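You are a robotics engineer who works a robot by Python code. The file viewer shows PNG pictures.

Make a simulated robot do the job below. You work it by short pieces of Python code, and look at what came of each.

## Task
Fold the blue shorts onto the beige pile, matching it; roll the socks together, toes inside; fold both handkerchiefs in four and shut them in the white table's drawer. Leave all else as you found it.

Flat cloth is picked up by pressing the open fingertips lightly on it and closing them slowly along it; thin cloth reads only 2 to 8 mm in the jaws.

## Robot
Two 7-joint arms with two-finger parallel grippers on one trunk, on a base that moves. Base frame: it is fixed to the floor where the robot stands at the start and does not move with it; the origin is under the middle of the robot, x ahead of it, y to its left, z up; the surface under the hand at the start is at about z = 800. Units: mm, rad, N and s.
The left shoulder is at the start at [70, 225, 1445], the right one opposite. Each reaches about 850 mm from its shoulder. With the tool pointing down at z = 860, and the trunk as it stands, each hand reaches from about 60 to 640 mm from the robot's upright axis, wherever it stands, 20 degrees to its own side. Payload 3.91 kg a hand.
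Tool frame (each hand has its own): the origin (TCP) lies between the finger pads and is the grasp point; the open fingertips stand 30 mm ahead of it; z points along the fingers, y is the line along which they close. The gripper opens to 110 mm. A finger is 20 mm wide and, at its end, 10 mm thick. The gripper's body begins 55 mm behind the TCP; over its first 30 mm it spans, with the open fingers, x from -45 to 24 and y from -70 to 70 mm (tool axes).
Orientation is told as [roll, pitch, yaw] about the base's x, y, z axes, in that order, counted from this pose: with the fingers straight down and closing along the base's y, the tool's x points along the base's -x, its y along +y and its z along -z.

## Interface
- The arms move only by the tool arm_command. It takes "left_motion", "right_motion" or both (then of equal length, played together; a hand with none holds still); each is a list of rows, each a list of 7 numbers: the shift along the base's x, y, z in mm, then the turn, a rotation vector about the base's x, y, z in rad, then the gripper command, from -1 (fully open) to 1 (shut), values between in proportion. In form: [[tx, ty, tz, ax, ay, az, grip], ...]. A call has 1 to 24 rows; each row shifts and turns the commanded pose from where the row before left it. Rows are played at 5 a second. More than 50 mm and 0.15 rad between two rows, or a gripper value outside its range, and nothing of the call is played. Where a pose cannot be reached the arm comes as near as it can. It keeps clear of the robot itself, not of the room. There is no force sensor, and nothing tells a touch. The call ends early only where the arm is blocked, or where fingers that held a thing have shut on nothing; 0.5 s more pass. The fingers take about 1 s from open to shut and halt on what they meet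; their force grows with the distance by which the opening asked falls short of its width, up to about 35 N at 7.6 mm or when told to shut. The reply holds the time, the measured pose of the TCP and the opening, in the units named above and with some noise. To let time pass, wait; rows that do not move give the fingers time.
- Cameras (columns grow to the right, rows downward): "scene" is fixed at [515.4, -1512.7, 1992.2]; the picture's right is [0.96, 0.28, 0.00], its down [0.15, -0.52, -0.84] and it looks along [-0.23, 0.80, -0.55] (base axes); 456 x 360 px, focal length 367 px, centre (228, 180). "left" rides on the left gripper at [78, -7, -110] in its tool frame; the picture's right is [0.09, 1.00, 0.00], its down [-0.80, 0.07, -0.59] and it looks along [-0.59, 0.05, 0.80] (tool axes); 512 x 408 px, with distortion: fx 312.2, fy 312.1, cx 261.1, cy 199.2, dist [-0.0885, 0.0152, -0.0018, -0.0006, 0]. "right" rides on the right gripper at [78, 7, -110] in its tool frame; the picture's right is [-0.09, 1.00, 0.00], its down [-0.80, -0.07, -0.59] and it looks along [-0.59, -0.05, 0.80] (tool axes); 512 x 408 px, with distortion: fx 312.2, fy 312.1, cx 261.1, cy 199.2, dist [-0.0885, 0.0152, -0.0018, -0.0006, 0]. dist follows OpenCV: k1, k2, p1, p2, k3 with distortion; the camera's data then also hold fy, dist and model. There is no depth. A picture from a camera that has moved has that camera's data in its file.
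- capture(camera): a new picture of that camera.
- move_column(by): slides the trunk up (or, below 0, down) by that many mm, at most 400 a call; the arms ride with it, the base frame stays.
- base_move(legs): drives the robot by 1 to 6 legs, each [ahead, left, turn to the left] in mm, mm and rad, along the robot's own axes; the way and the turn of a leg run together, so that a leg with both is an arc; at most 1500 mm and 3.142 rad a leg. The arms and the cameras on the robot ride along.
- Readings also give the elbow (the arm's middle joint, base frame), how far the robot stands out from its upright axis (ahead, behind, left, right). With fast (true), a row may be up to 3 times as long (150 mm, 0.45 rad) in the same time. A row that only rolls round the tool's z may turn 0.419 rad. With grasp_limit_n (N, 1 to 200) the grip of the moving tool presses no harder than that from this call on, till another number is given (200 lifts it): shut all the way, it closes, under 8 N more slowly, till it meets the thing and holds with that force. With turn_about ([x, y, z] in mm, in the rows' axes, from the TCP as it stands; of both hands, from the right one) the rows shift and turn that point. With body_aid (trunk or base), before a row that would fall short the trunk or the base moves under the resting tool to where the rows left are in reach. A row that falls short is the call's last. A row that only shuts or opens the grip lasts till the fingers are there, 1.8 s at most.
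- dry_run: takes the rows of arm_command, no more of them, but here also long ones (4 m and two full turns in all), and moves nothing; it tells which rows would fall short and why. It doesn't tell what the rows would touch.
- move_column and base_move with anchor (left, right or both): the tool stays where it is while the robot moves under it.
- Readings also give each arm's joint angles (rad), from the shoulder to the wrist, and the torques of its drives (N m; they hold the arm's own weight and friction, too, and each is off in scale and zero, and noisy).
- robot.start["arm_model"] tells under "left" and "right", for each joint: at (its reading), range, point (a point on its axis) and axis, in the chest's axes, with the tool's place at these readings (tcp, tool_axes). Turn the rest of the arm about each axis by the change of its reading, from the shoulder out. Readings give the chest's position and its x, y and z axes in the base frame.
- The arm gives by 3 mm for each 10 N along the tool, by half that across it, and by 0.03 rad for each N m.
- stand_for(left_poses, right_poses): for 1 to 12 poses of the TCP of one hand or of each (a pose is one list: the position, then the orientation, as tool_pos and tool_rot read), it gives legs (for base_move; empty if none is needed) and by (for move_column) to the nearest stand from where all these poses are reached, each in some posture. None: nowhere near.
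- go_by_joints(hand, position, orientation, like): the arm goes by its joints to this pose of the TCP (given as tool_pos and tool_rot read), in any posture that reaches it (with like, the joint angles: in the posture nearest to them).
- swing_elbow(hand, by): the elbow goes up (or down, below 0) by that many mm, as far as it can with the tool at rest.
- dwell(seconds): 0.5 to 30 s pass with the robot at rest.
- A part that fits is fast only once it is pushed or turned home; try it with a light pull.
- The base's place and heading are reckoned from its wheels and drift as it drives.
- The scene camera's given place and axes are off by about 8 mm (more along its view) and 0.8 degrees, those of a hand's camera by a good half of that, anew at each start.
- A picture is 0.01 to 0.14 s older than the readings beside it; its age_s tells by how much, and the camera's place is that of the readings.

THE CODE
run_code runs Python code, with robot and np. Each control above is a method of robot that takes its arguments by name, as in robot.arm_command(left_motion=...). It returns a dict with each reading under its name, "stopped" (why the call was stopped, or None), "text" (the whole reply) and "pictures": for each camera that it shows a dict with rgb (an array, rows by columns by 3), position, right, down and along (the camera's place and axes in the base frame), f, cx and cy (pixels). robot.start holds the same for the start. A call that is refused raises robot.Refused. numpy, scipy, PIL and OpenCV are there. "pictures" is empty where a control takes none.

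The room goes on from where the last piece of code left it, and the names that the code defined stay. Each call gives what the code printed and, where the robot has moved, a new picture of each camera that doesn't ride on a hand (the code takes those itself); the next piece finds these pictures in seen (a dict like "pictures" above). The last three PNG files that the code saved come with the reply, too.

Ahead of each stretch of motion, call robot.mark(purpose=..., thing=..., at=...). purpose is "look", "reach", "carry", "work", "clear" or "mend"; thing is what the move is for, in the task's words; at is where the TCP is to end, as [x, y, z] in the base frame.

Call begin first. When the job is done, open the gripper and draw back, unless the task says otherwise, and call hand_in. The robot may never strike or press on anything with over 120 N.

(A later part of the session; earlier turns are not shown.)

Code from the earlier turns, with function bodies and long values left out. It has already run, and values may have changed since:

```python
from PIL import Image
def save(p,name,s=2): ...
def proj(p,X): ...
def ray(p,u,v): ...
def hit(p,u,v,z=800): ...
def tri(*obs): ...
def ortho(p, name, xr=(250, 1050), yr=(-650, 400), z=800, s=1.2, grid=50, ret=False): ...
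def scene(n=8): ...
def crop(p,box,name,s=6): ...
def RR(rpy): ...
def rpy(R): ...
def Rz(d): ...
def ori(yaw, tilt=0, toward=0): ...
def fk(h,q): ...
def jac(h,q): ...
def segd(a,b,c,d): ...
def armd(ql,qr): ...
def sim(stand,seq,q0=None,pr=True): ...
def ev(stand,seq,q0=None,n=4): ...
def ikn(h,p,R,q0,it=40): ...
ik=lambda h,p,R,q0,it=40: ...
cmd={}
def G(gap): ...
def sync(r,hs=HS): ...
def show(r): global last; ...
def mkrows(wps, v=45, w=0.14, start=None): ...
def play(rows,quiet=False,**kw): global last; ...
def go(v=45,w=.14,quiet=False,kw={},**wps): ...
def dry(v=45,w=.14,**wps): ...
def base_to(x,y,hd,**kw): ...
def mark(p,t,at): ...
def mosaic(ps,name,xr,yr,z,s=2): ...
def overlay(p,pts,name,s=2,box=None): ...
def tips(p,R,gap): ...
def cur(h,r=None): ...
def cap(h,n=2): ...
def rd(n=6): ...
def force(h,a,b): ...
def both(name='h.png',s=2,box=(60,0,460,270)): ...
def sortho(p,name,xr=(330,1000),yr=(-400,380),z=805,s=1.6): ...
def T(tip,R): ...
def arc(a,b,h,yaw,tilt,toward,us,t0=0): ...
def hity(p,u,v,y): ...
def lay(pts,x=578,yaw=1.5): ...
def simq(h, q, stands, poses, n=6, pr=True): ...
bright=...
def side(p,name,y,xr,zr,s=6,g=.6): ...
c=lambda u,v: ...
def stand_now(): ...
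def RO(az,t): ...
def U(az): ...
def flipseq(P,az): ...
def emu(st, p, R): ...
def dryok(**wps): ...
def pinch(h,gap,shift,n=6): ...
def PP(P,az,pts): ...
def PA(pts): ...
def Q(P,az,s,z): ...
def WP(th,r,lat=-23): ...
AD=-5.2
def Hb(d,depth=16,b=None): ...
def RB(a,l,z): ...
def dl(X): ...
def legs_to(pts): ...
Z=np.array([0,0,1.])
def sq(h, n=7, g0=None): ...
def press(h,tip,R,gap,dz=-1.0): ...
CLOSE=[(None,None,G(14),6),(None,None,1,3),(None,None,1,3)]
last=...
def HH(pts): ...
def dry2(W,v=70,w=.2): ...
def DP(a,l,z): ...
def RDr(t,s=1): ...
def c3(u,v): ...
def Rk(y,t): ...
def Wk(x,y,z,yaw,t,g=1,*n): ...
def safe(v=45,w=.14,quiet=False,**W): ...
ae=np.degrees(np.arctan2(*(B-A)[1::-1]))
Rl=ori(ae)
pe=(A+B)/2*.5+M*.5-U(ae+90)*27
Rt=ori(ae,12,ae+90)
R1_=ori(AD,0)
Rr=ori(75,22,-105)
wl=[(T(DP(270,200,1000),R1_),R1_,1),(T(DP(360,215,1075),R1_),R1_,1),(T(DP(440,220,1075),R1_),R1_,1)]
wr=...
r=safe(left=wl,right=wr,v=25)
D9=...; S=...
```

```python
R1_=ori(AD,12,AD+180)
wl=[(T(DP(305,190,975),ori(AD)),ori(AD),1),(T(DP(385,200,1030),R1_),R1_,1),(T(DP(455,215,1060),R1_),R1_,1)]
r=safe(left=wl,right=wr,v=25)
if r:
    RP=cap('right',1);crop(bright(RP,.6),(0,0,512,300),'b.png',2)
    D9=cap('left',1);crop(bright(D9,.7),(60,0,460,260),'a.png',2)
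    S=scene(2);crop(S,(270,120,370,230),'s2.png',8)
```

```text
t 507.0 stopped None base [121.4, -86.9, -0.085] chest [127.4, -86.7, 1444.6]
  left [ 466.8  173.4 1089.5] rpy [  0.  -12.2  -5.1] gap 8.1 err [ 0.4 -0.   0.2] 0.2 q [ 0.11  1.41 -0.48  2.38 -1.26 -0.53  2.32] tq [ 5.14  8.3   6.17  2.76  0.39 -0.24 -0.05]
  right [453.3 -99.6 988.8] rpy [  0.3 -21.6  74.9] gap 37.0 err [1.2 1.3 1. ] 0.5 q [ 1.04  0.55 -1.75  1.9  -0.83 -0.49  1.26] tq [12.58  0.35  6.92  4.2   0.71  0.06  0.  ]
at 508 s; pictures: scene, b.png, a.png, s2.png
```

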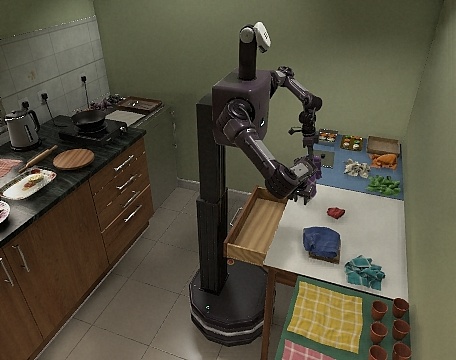

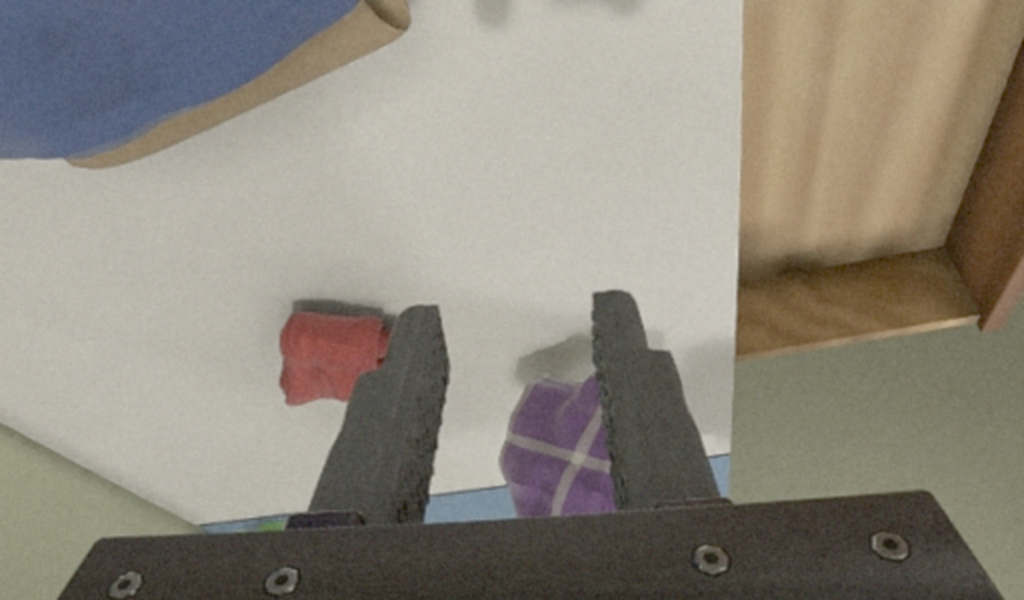

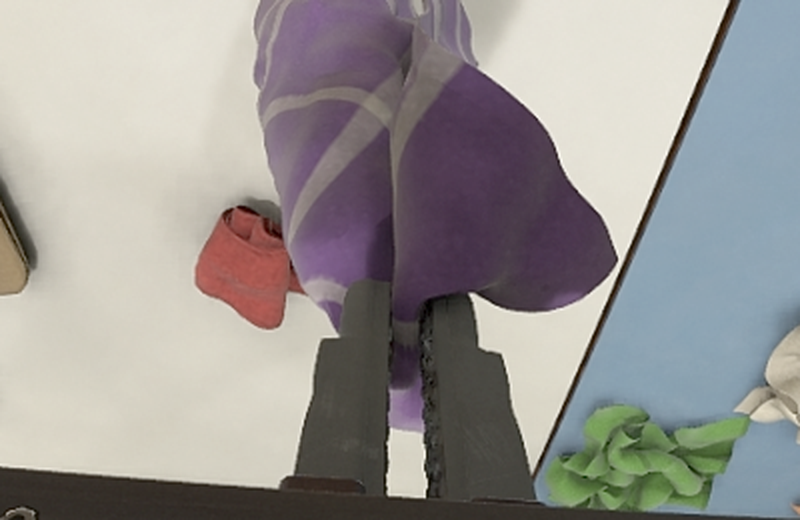

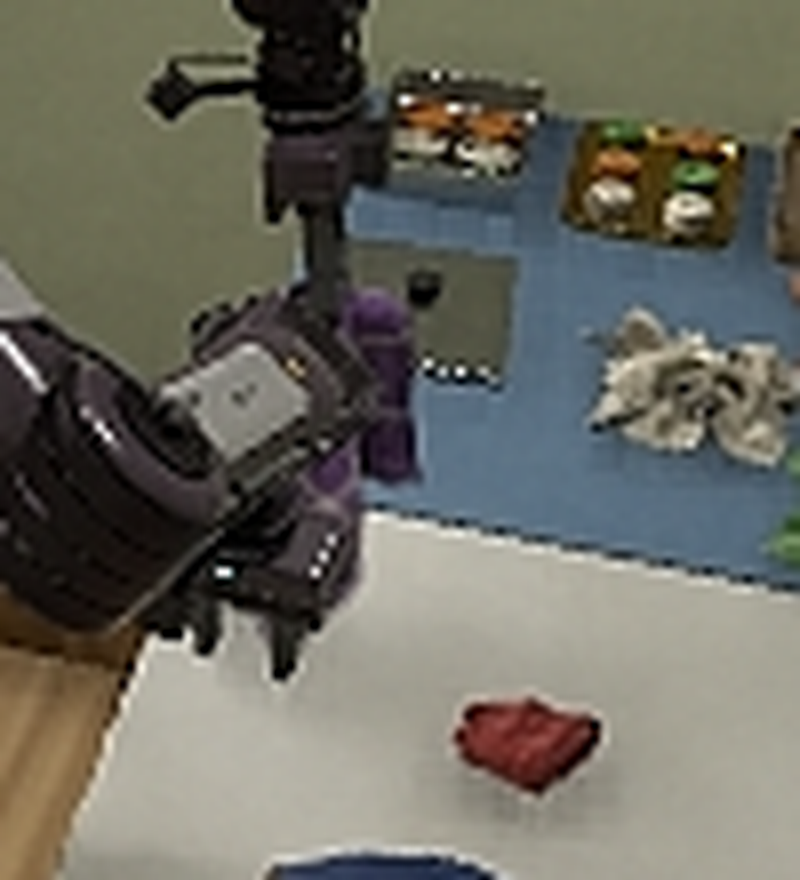

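```python
import inspect
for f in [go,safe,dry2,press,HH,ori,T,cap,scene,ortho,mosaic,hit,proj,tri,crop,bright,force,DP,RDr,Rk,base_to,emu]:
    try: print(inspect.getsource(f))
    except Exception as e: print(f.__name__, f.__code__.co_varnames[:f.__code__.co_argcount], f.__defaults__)
pS=scene('s200'); pR=cap('right','r200'); pL=cap('left','l200')
show(last)
```

```text
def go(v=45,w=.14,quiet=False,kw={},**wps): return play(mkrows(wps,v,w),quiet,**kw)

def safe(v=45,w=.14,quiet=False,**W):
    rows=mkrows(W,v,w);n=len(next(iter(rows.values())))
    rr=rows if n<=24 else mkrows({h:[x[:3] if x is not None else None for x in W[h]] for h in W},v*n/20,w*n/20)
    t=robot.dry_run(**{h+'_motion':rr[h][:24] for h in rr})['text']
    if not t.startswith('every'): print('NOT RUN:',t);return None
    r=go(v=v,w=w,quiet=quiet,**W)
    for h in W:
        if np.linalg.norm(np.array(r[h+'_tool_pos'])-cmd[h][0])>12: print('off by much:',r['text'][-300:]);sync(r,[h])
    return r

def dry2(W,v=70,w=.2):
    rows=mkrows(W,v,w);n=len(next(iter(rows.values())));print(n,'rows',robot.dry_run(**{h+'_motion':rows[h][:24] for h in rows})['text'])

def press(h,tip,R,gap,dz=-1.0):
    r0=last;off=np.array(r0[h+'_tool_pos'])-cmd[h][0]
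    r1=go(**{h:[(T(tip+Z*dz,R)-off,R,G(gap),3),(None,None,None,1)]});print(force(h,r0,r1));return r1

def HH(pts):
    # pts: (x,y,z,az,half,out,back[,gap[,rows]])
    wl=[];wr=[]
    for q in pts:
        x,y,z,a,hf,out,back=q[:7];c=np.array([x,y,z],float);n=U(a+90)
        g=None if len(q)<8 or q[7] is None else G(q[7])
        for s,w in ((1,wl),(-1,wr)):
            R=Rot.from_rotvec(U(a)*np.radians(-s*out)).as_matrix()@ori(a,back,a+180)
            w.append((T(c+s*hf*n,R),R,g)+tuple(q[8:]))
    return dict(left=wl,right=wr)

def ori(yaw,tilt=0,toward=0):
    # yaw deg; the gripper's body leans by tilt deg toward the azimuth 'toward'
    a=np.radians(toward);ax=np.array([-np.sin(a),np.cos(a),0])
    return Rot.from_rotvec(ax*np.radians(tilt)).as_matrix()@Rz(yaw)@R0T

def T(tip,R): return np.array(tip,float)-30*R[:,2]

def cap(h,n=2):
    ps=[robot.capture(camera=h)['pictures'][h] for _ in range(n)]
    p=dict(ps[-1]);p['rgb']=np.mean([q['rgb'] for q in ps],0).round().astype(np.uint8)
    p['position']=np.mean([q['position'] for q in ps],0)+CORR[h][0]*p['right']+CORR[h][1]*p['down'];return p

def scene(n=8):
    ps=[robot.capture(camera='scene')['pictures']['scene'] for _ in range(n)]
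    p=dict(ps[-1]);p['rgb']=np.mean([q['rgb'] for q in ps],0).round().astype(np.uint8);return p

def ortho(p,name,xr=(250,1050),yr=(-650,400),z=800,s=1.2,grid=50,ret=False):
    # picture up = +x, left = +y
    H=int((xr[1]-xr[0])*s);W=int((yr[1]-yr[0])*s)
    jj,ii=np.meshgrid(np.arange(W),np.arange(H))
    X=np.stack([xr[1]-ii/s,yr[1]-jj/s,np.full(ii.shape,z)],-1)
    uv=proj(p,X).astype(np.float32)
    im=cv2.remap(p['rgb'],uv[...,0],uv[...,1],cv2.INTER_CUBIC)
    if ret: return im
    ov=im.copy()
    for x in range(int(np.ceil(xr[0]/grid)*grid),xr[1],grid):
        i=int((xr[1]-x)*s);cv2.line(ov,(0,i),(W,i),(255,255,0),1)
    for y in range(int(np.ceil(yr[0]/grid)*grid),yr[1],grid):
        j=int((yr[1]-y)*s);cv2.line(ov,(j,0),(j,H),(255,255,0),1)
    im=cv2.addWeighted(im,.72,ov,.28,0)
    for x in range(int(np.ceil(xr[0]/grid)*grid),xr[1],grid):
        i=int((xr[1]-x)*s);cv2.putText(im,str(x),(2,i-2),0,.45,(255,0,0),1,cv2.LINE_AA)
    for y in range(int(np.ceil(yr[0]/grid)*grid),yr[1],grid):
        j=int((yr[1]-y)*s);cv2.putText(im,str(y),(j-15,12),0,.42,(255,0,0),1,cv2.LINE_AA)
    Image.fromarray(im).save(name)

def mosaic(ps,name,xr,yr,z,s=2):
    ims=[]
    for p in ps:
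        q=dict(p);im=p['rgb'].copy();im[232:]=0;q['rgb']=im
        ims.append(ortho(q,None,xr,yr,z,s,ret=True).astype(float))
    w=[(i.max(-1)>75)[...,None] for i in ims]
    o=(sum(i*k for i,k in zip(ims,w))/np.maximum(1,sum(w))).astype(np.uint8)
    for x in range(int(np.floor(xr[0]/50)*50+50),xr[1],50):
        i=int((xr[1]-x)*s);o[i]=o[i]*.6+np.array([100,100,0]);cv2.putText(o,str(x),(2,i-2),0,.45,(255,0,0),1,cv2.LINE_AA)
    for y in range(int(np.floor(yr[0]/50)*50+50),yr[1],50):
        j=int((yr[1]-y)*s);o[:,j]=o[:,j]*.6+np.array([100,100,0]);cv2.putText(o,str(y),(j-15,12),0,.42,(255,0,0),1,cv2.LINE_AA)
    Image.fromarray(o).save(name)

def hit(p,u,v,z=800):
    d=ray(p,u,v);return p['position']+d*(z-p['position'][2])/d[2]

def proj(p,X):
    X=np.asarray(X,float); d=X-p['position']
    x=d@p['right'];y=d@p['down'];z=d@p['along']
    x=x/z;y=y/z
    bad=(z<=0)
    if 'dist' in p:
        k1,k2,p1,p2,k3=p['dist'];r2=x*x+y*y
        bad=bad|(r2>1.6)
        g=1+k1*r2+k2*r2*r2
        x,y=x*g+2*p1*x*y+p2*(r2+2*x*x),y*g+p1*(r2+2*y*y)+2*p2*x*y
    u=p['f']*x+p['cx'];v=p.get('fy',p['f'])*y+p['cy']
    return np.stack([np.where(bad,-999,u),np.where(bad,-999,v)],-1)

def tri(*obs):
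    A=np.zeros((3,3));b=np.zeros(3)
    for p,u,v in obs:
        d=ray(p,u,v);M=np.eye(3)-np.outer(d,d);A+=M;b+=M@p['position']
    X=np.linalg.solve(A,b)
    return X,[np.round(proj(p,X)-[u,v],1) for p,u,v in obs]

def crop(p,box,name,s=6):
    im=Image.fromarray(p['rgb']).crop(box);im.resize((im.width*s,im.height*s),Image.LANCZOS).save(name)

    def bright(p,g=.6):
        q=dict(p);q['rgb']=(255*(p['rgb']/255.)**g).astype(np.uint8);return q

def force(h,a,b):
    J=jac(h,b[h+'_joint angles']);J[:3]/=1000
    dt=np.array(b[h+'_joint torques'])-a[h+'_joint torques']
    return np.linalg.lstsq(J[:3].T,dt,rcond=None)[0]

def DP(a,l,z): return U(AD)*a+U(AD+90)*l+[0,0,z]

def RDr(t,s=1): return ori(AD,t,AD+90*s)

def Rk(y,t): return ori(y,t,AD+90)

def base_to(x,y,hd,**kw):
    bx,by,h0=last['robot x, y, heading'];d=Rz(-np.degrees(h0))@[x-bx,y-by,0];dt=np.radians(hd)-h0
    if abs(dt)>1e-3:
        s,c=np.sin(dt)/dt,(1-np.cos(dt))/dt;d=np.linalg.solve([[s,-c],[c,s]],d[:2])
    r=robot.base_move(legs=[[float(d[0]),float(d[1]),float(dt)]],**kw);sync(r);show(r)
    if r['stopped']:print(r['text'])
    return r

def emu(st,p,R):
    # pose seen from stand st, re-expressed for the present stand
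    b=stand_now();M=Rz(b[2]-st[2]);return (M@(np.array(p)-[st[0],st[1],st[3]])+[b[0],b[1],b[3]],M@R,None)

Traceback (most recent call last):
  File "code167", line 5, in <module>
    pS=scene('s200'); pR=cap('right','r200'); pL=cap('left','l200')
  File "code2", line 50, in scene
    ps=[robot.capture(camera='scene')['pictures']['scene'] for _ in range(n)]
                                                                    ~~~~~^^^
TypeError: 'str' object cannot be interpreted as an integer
at 508 s; pictures: none, as the robot has not moved
```

```python
pS=scene(); pR=cap('right',3); pL=cap('left',3)
crop(pS,(100,40,356,260),'s.png',4)
crop(bright(pR),(0,0,512,408),'r.png',2)
crop(bright(pL),(0,0,512,408),'l.png',2)
show(last)
print(CLOSE)
```

```text
t 507.0 stopped None base [121.4, -86.9, -0.085] chest [127.4, -86.7, 1444.6]
  left [ 466.8  173.4 1089.5] rpy [  0.  -12.2  -5.1] gap 8.1 err [ 0.4 -0.   0.2] 0.2 q [ 0.11  1.41 -0.48  2.38 -1.26 -0.53  2.32] tq [ 5.14  8.3   6.17  2.76  0.39 -0.24 -0.05]
  right [453.3 -99.6 988.8] rpy [  0.3 -21.6  74.9] gap 37.0 err [1.2 1.3 1. ] 0.5 q [ 1.04  0.55 -1.75  1.9  -0.83 -0.49  1.26] tq [12.58  0.35  6.92  4.2   0.71  0.06  0.  ]
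[(None, None, 0.7454545454545455, 6), (None, None, 1, 3), (None, None, 1, 3)]
at 511 s; pictures: s.png, r.png, l.png
```

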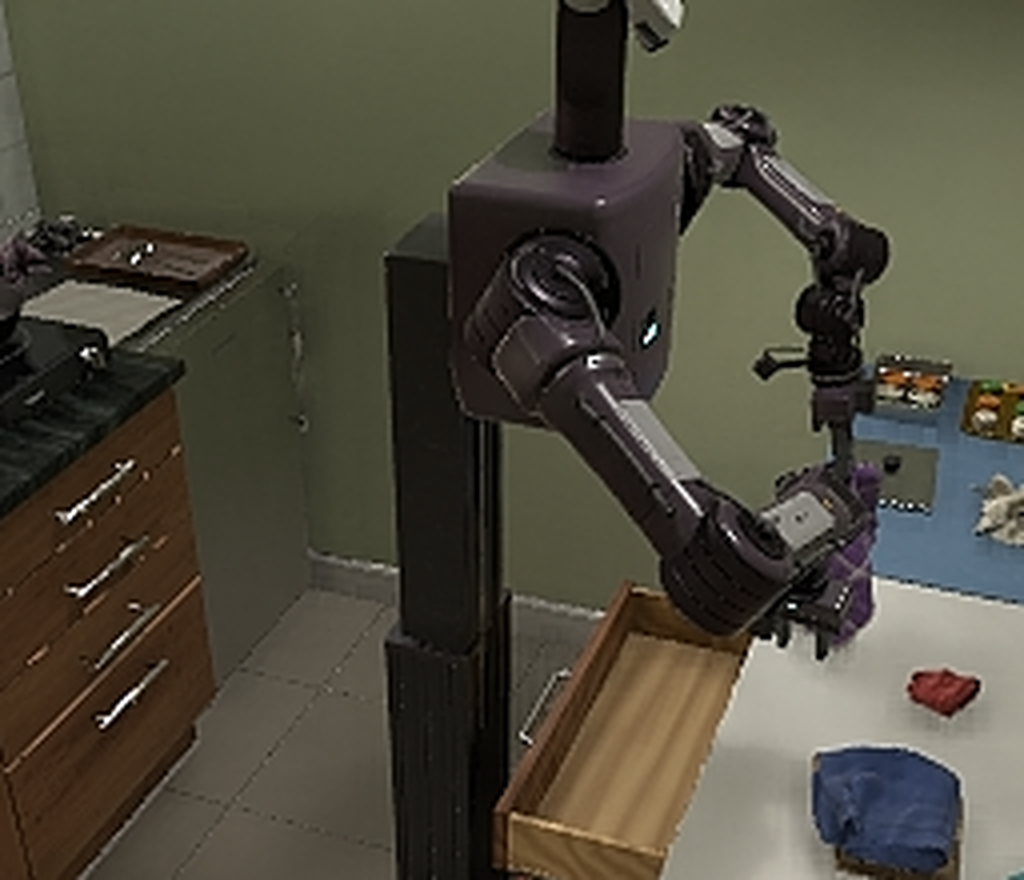

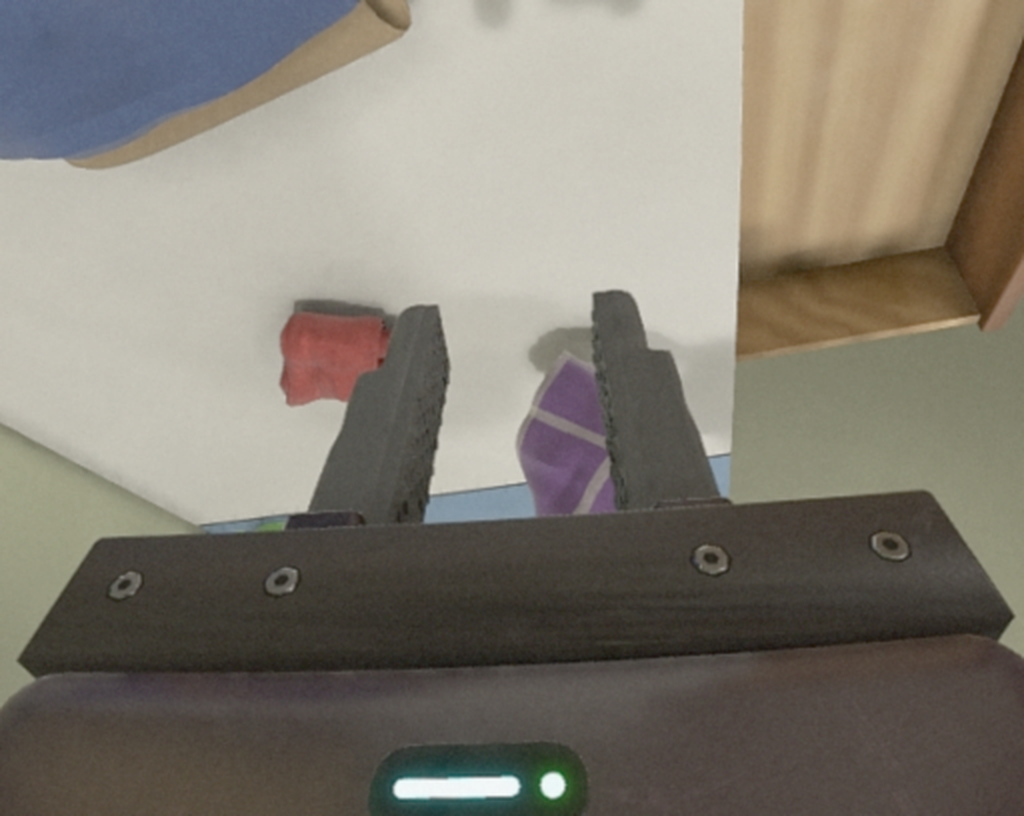

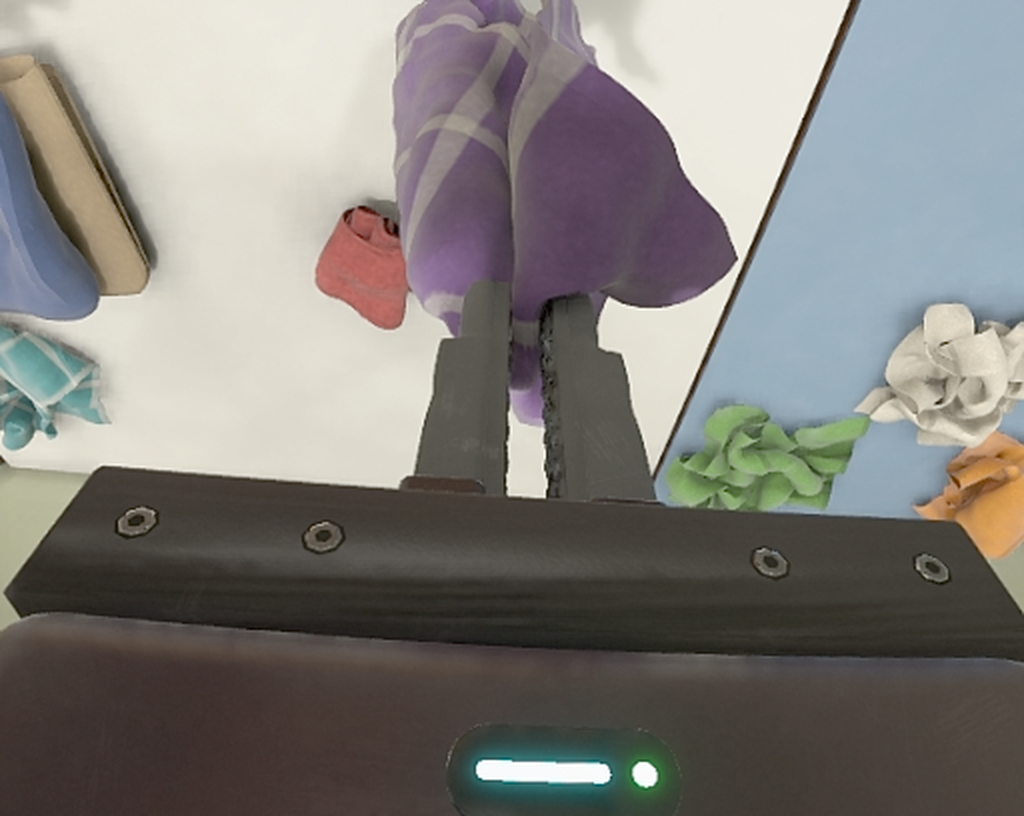

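```python
R=ori(80,55,-100)
mark('reach','purple handkerchief',(455,-45,1035))
r=safe(right=[((455,-45,1035),R,G(90))])
pR=cap('right',3);pS=scene()
def up(p,name,s=2,box=(0,0,512,260)):
    im=Image.fromarray(bright(p,.75)['rgb']).crop(box);im=im.resize((im.width*s,im.height*s),Image.LANCZOS);im.save(name)
up(pR,'r.png',4,(140,0,400,260))
crop(pS,(270,120,350,220),'s.png',9)
```

```text
t 512.3 stopped None base [121.4, -86.9, -0.085] chest [126.7, -87.1, 1444.0]
  left [ 466.5  173.3 1089.4] rpy [  0.  -12.2  -5. ] gap 8.1 err [ 0.1 -0.1  0.1] 0.3 q [ 0.11  1.42 -0.47  2.38 -1.25 -0.52  2.32] tq [ 5.95  7.97  6.02  2.07  0.23 -0.21 -0.04]
  right [ 456.   -43.7 1035.9] rpy [  0.1 -54.7  80.1] gap 89.8 err [1.  1.3 0.9] 0.3 q [ 0.89  0.71 -1.74  1.94 -0.25 -0.14  0.81] tq [11.09  1.3   6.56  4.77  1.25  0.67  0.  ]
at 513 s; pictures: scene, r.png, s.png
```

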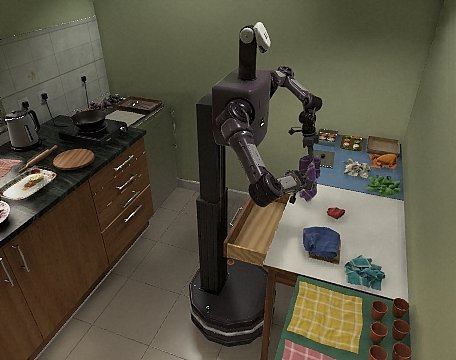

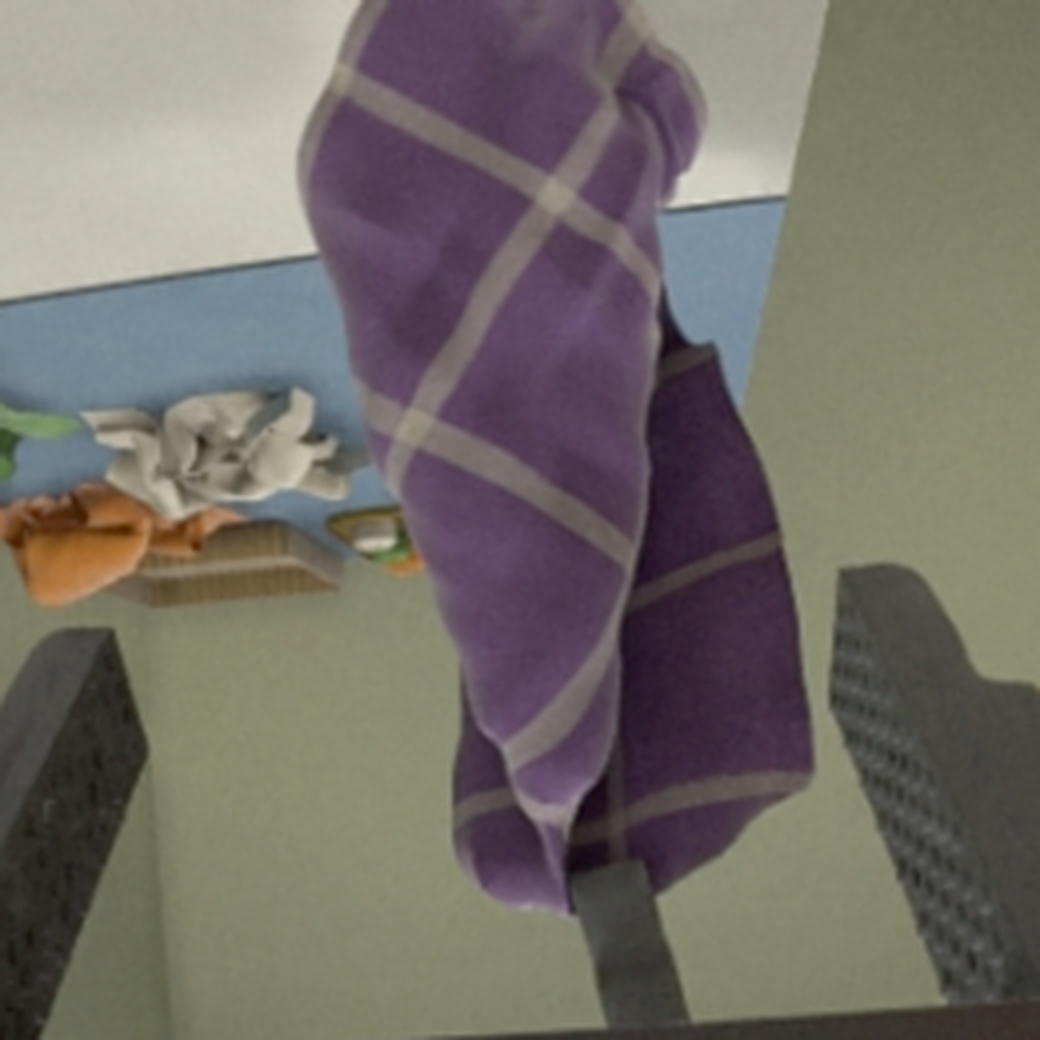

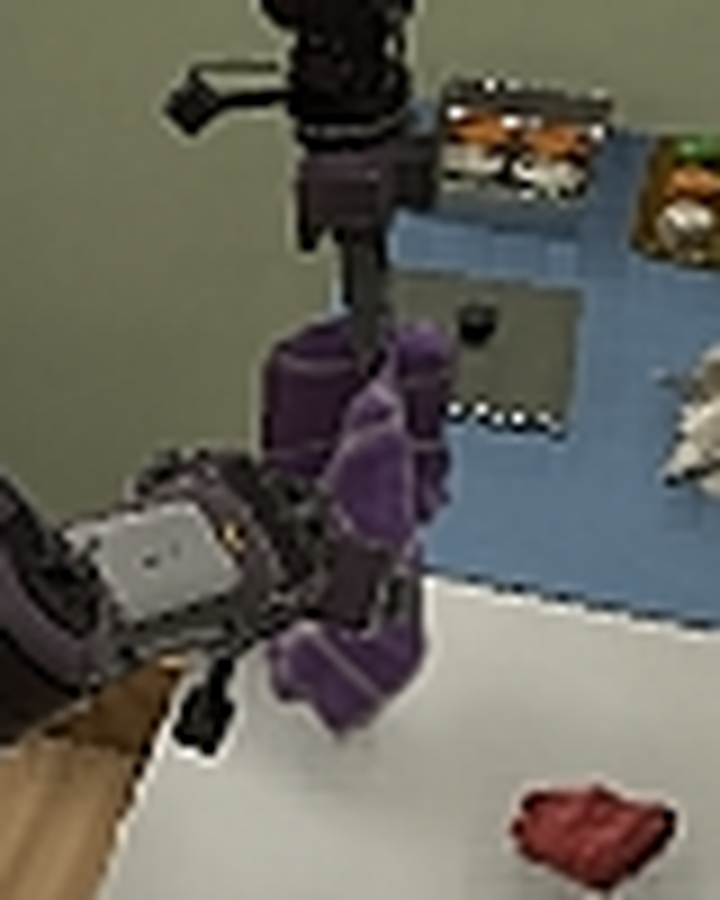

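```python
RL=ori(-5,12,175);RL2=ori(-5,14,140)
R45=ori(45,0,0);Rm=ori(62,28,-110)
W=dict(left=[(T((470,70,1060),RL),RL,None),(T((470,95,1000),RL),RL,None),(T((470,160,935),RL2),RL2,None),(T((470,235,895),RL2),RL2,None)],
       right=[((440,-120,1010),Rm,G(60)),((430,-100,970),ori(52,12,-120),G(45)),((425,-60,940),R45,G(36)),((428,-5,915),R45,G(36))])
mark('mend','purple handkerchief',T((470,235,895),RL2))
r=safe(v=32,**W)
pR=cap('right',3);pL=cap('left',3);pS=scene()
up(pR,'r.png');up(pL,'l.png');crop(pS,(270,150,370,250),'s.png',8)
```

```text
t 516.5 stopped None base [121.4, -86.9, -0.085] chest [127.4, -85.4, 1444.0]
  left [465.  238.7 924.5] rpy [ -8.3 -11.3  -4. ] gap 8.4 err [ 0.6 -1.   0.4] 0.3 q [ 0.77  1.42 -1.72  1.89 -0.42 -0.28  1.79] tq [6.09 7.63 5.33 2.6  0.36 0.03 0.01]
  right [429.   -4.5 915.5] rpy [ 0.3  0.4 45.2] gap 36.1 err [1.  0.5 0.5] 0.5 q [ 0.92 -0.11 -1.77  1.24 -1.23 -0.56  2.02] tq [13.22 -4.72  6.14  3.89  0.04 -0.08  0.01]
at 517 s; pictures: scene, r.png, l.png, s.png
```

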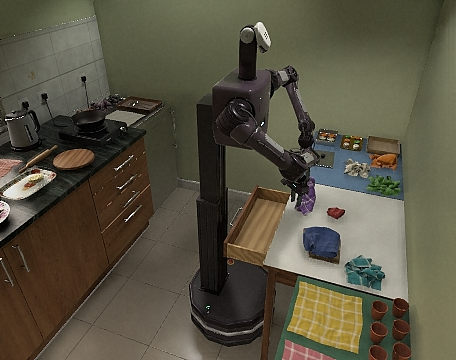

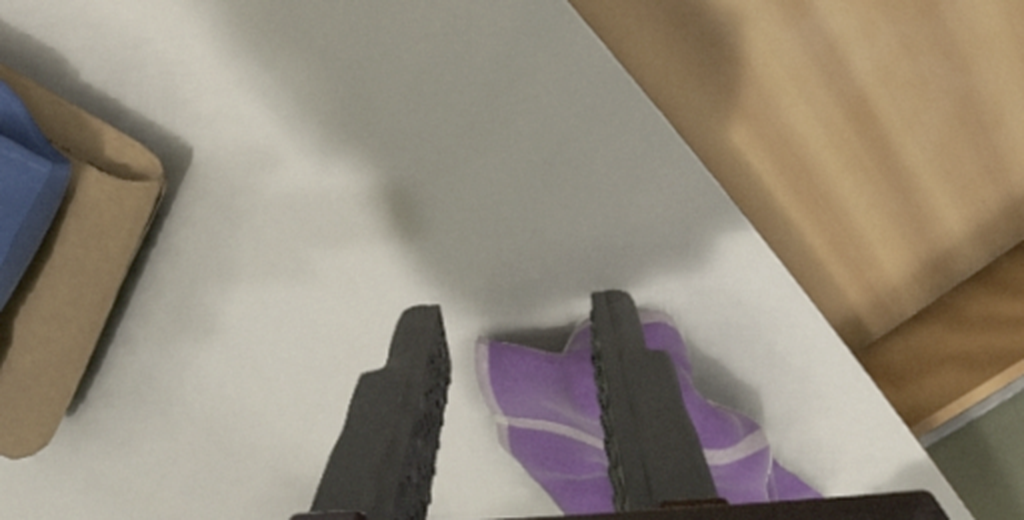

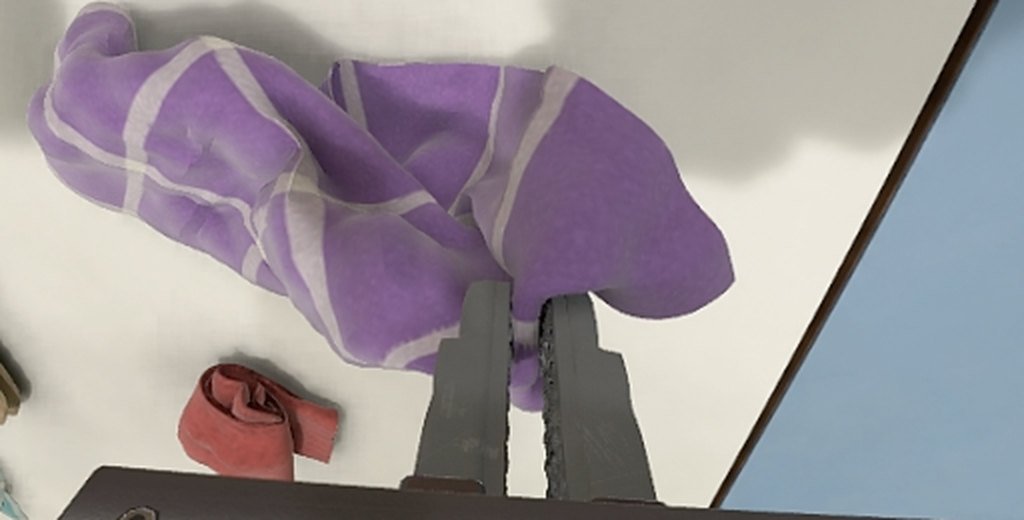

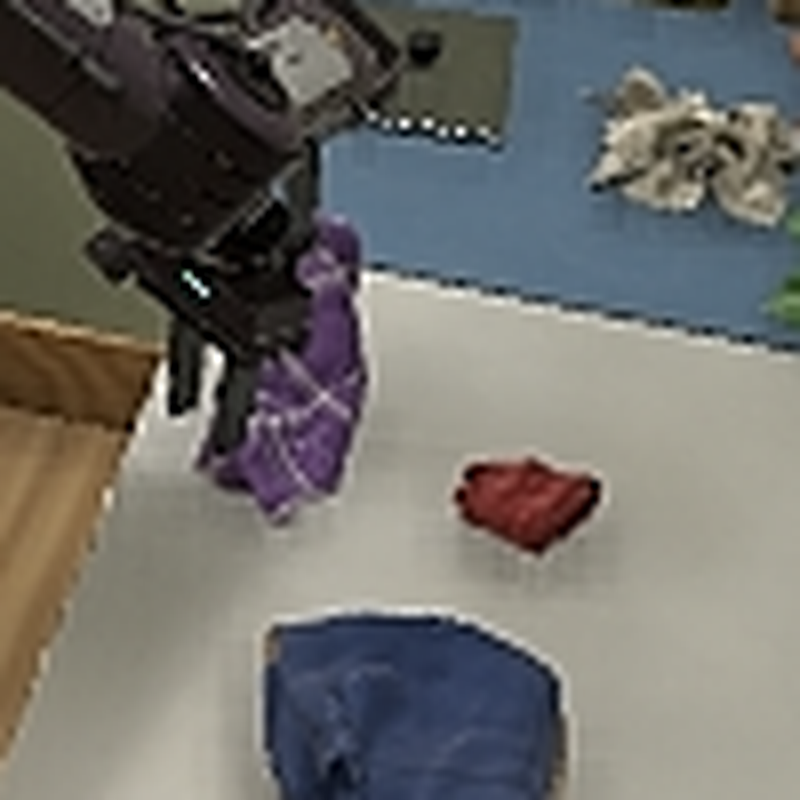

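```python
crop(bright(pR,.8),(210,130,420,260),'r.png',5)
ortho(bright(pR,.8),'o1.png',(380,540),(0,180),805,5,20)
ortho(bright(pL,.8),'o2.png',(360,600),(0,340),805,3,20)
print(tri((pR,239,170),(pS,270+280/8,150+525/8)))
for uv in [(239,170),(282,176),(290,162),(335,157),(250,210),(380,220)]: print(uv,hit(pR,*uv,803).round(),hit(pR,*uv,815).round())
```

```text
(array([478.88,  15.47, 807.11]), [array([-0.5,  3. ]), array([-0.4,  0.3])])
(239, 170) [478.  15. 803.] [472.  11. 815.]
(282, 176) [460.  46. 803.] [455.  41. 815.]
(290, 162) [446.  42. 803.] [442.  37. 815.]
(335, 157) [420.  67. 803.] [417.  60. 815.]
(250, 210) [505.  48. 803.] [498.  43. 815.]
(380, 220) [437. 149. 803.] [433. 138. 815.]
at 517 s; pictures: r.png, o1.png, o2.png
```

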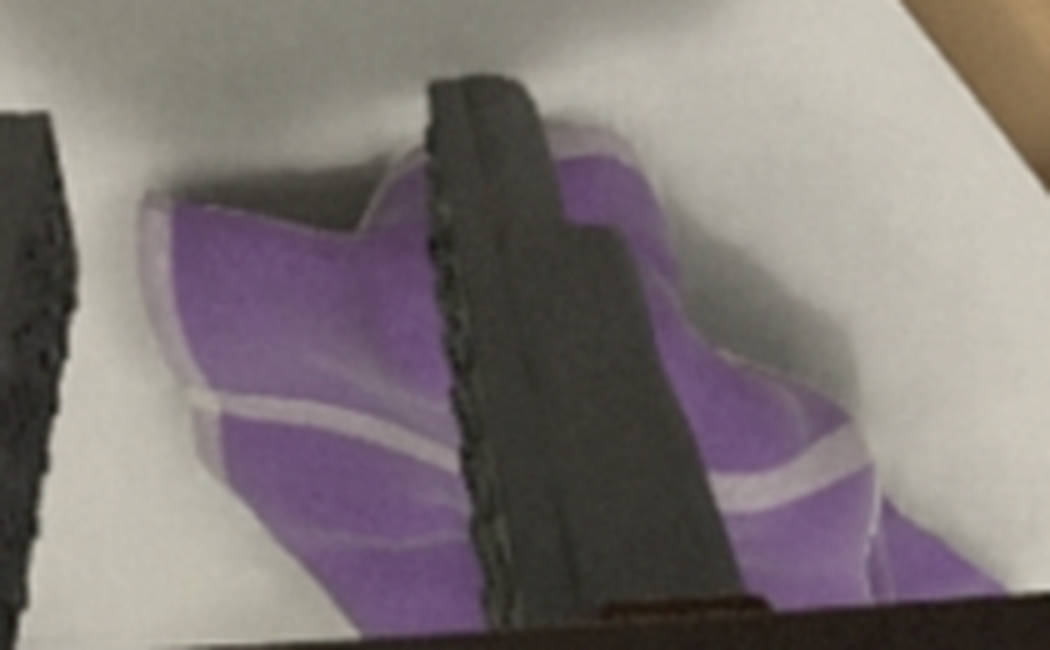

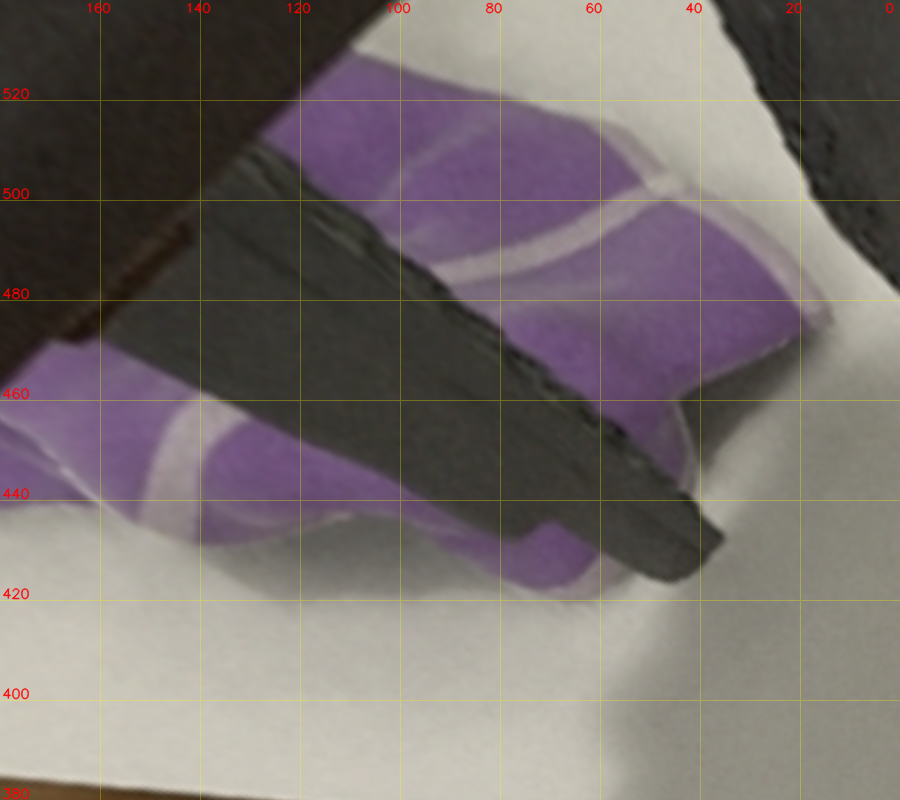

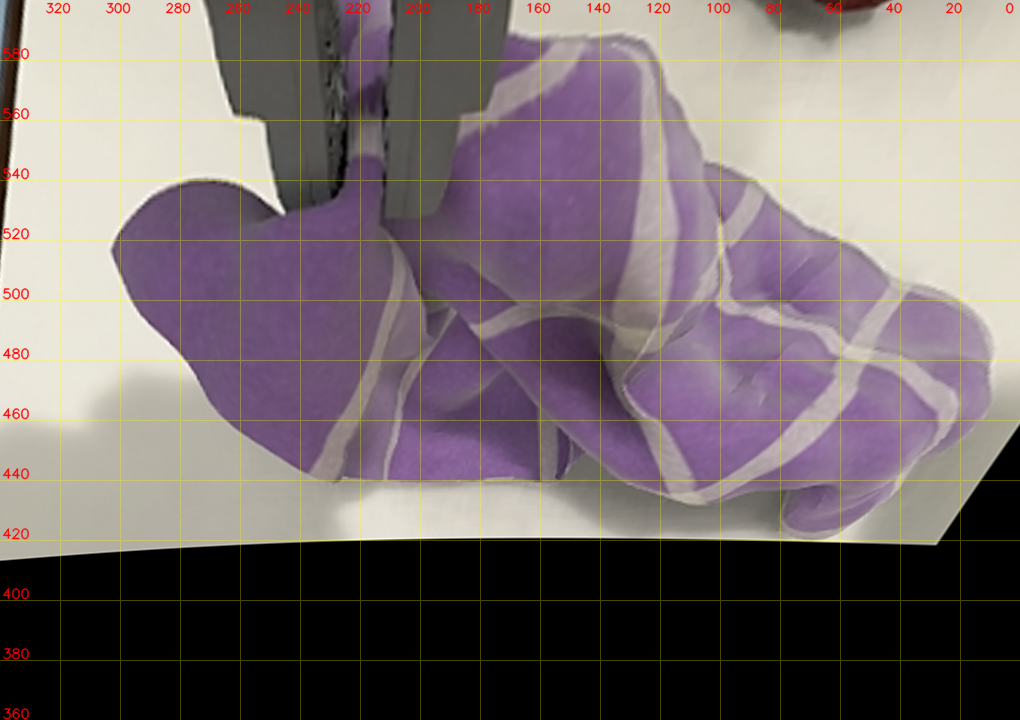

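```python
crop(bright(pL,.8),(0,0,200,170),'l.png',5)
print(tri((pR,251,210.5),(pL,65,105)))
print(tri((pR,384,220),(pL,104,21)))
print(tri((pR,338,162),(pL,48,3)))
for z in (805,815,825,835):
    X=hit(pR,282,177,z);print(z,X.round(),proj(pL,X).round())
    X=hit(pR,239,170,z);print(z,X.round(),proj(pL,X).round())
```

```text
(array([500.78,  46.11, 810.  ]), [array([-0.1,  0.2]), array([-0. , -0.2])])
(array([425.86, 125.69, 831.32]), [array([-0.1,  0. ]), array([-0. , -0.1])])
(array([420.61,  69.93, 807.18]), [array([-0.5,  0.5]), array([-0.2, -0.9])])
805 [460.  46. 805.] [47. 56.]
805 [477.  15. 805.] [25. 76.]
815 [456.  41. 815.] [31. 56.]
815 [472.  11. 815.] [11. 76.]
825 [452.  37. 825.] [14. 56.]
825 [467.   8. 825.] [-4. 76.]
835 [447.  32. 835.] [-4. 56.]
835 [462.   5. 835.] [-20.  75.]
at 517 s; pictures: l.png
```

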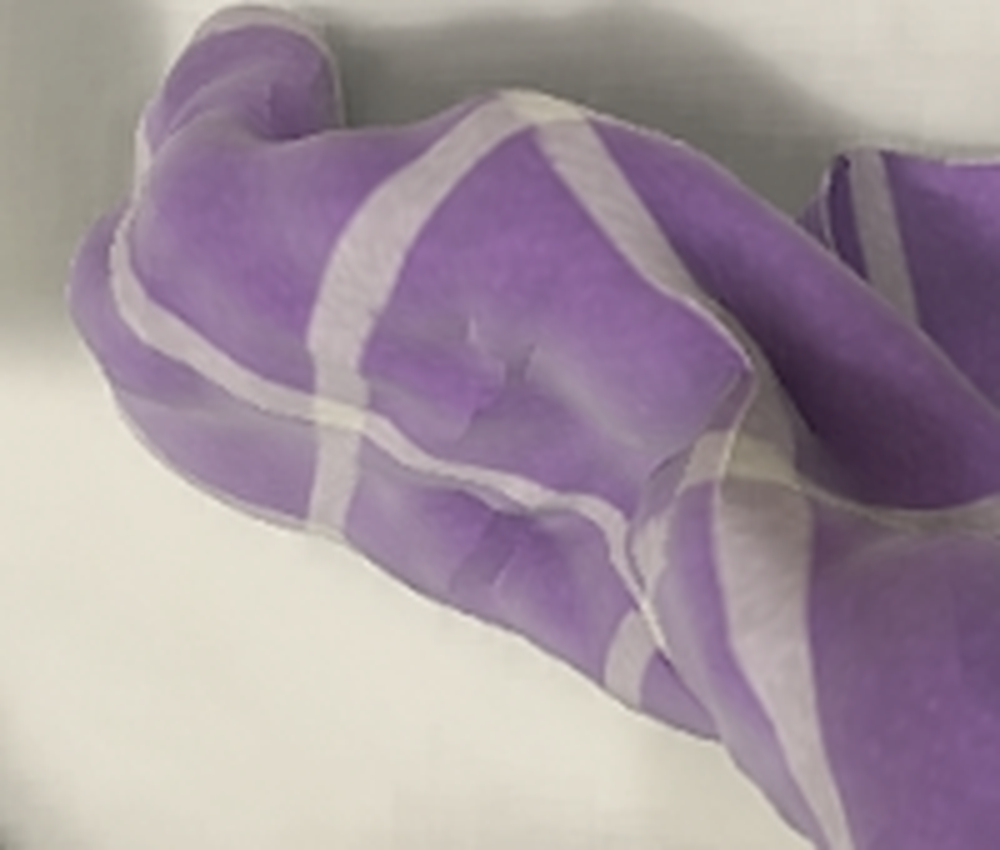

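```python
W=dict(left=[(T((472,265,915),RL2),RL2,None),(T((474,305,900),RL2),RL2,None)],
       right=[((432,15,912),R45,None),((440,45,905),R45,None)])
mark('mend','purple handkerchief',T((474,305,900),RL2))
r=safe(v=16,**W)
pR=cap('right',3);pL=cap('left',3);pS=scene()
up(pR,'r.png');up(pL,'l.png');crop(pS,(270,150,370,250),'s.png',8)
```

```text
NOT RUN: right hand would fall short: row 6 (row 6: the arm would meet the robot's body; short by 11.0 mm and 0.0 rad; the last pose is in reach with the trunk moved by -50.0 mm; with body_aid the robot looks for a place from which the rows are in reach)
at 517 s; pictures: scene, r.png, l.png, s.png
```

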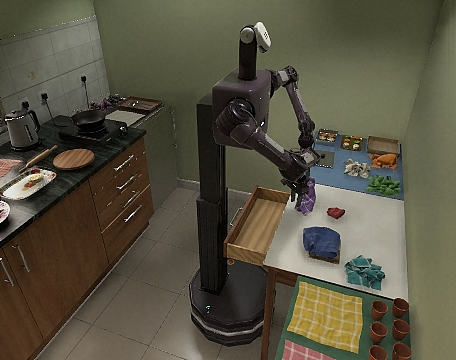

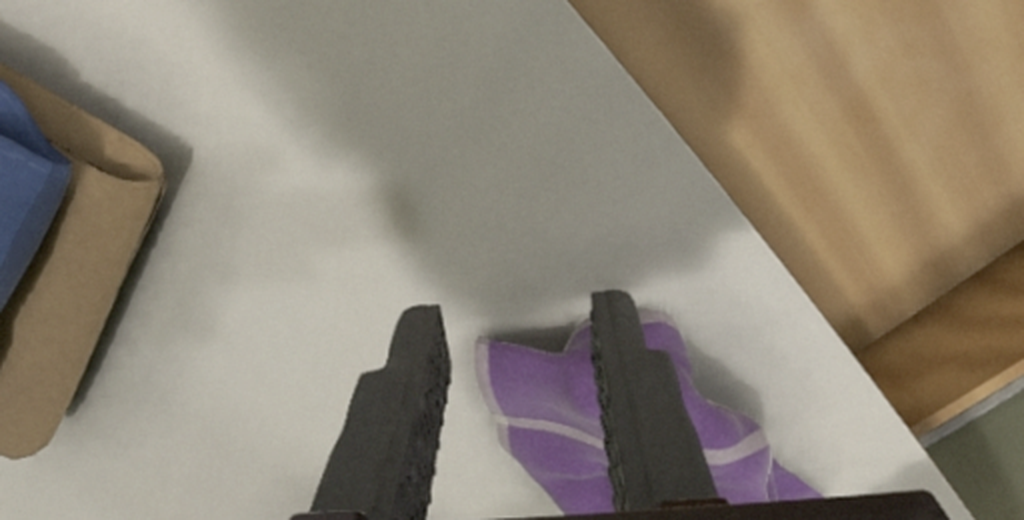

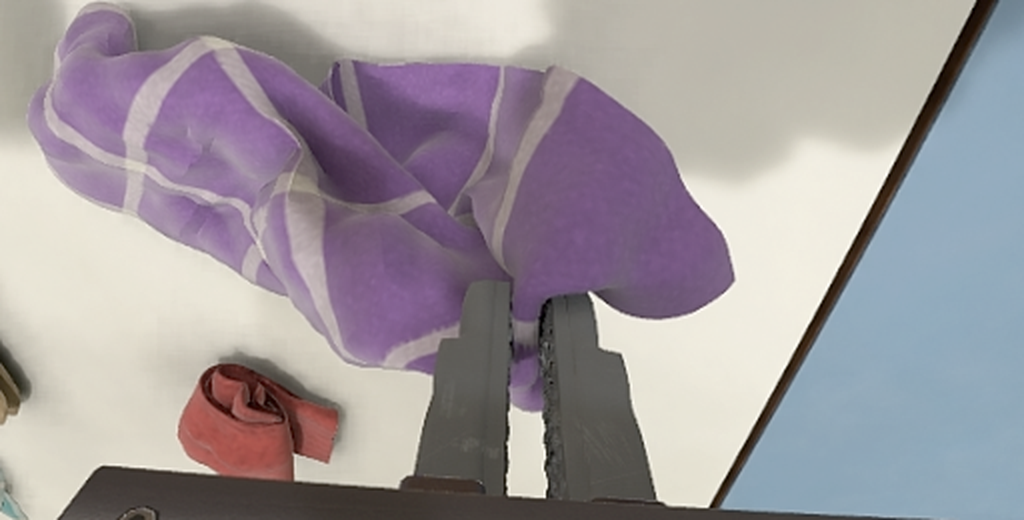

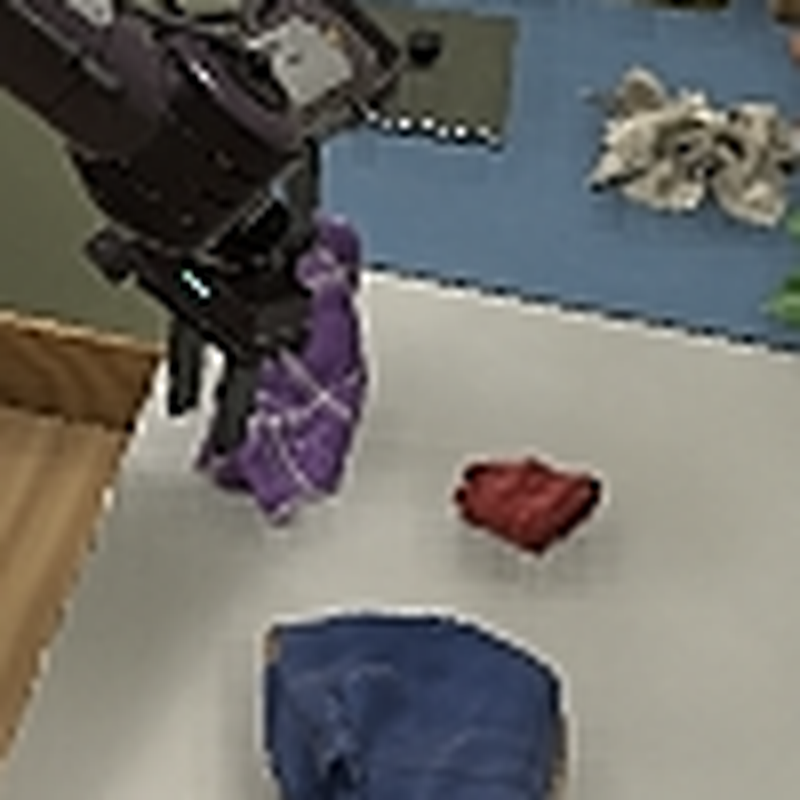

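```python
mark('mend','purple handkerchief',cmd['left'][0]+70*U(85))
r=robot.base_move(legs=[[0,70,0]]);sync(r);last=r;show(r);print(r['stopped'])
pR=cap('right',3);pL=cap('left',3);pS=scene()
crop(bright(pR,.8),(210,130,420,260),'r.png',5);up(pL,'l.png');crop(pS,(270,150,370,250),'s.png',8)
```

```text
t 518.3 stopped None base [129.7, -17.7, -0.081] chest [132.9, -11.8, 1444.0]
  left [469.4 312.  923.3] rpy [ -8.3 -11.5  -3.8] gap 8.4 err [0. 0. 0.] 0.0 q [ 0.76  1.42 -1.73  1.89 -0.41 -0.28  1.79] tq [5.95 7.01 5.36 2.85 0.42 0.05 0.03]
  right [434.3  69.  915.8] rpy [ 0.2  0.5 45.3] gap 36.1 err [0. 0. 0.] 0.0 q [ 0.92 -0.12 -1.77  1.24 -1.23 -0.56  2.02] tq [13.45 -4.46  6.17  3.49  0.   -0.1   0.01]
None
at 519 s; pictures: scene, r.png, l.png, s.png
```

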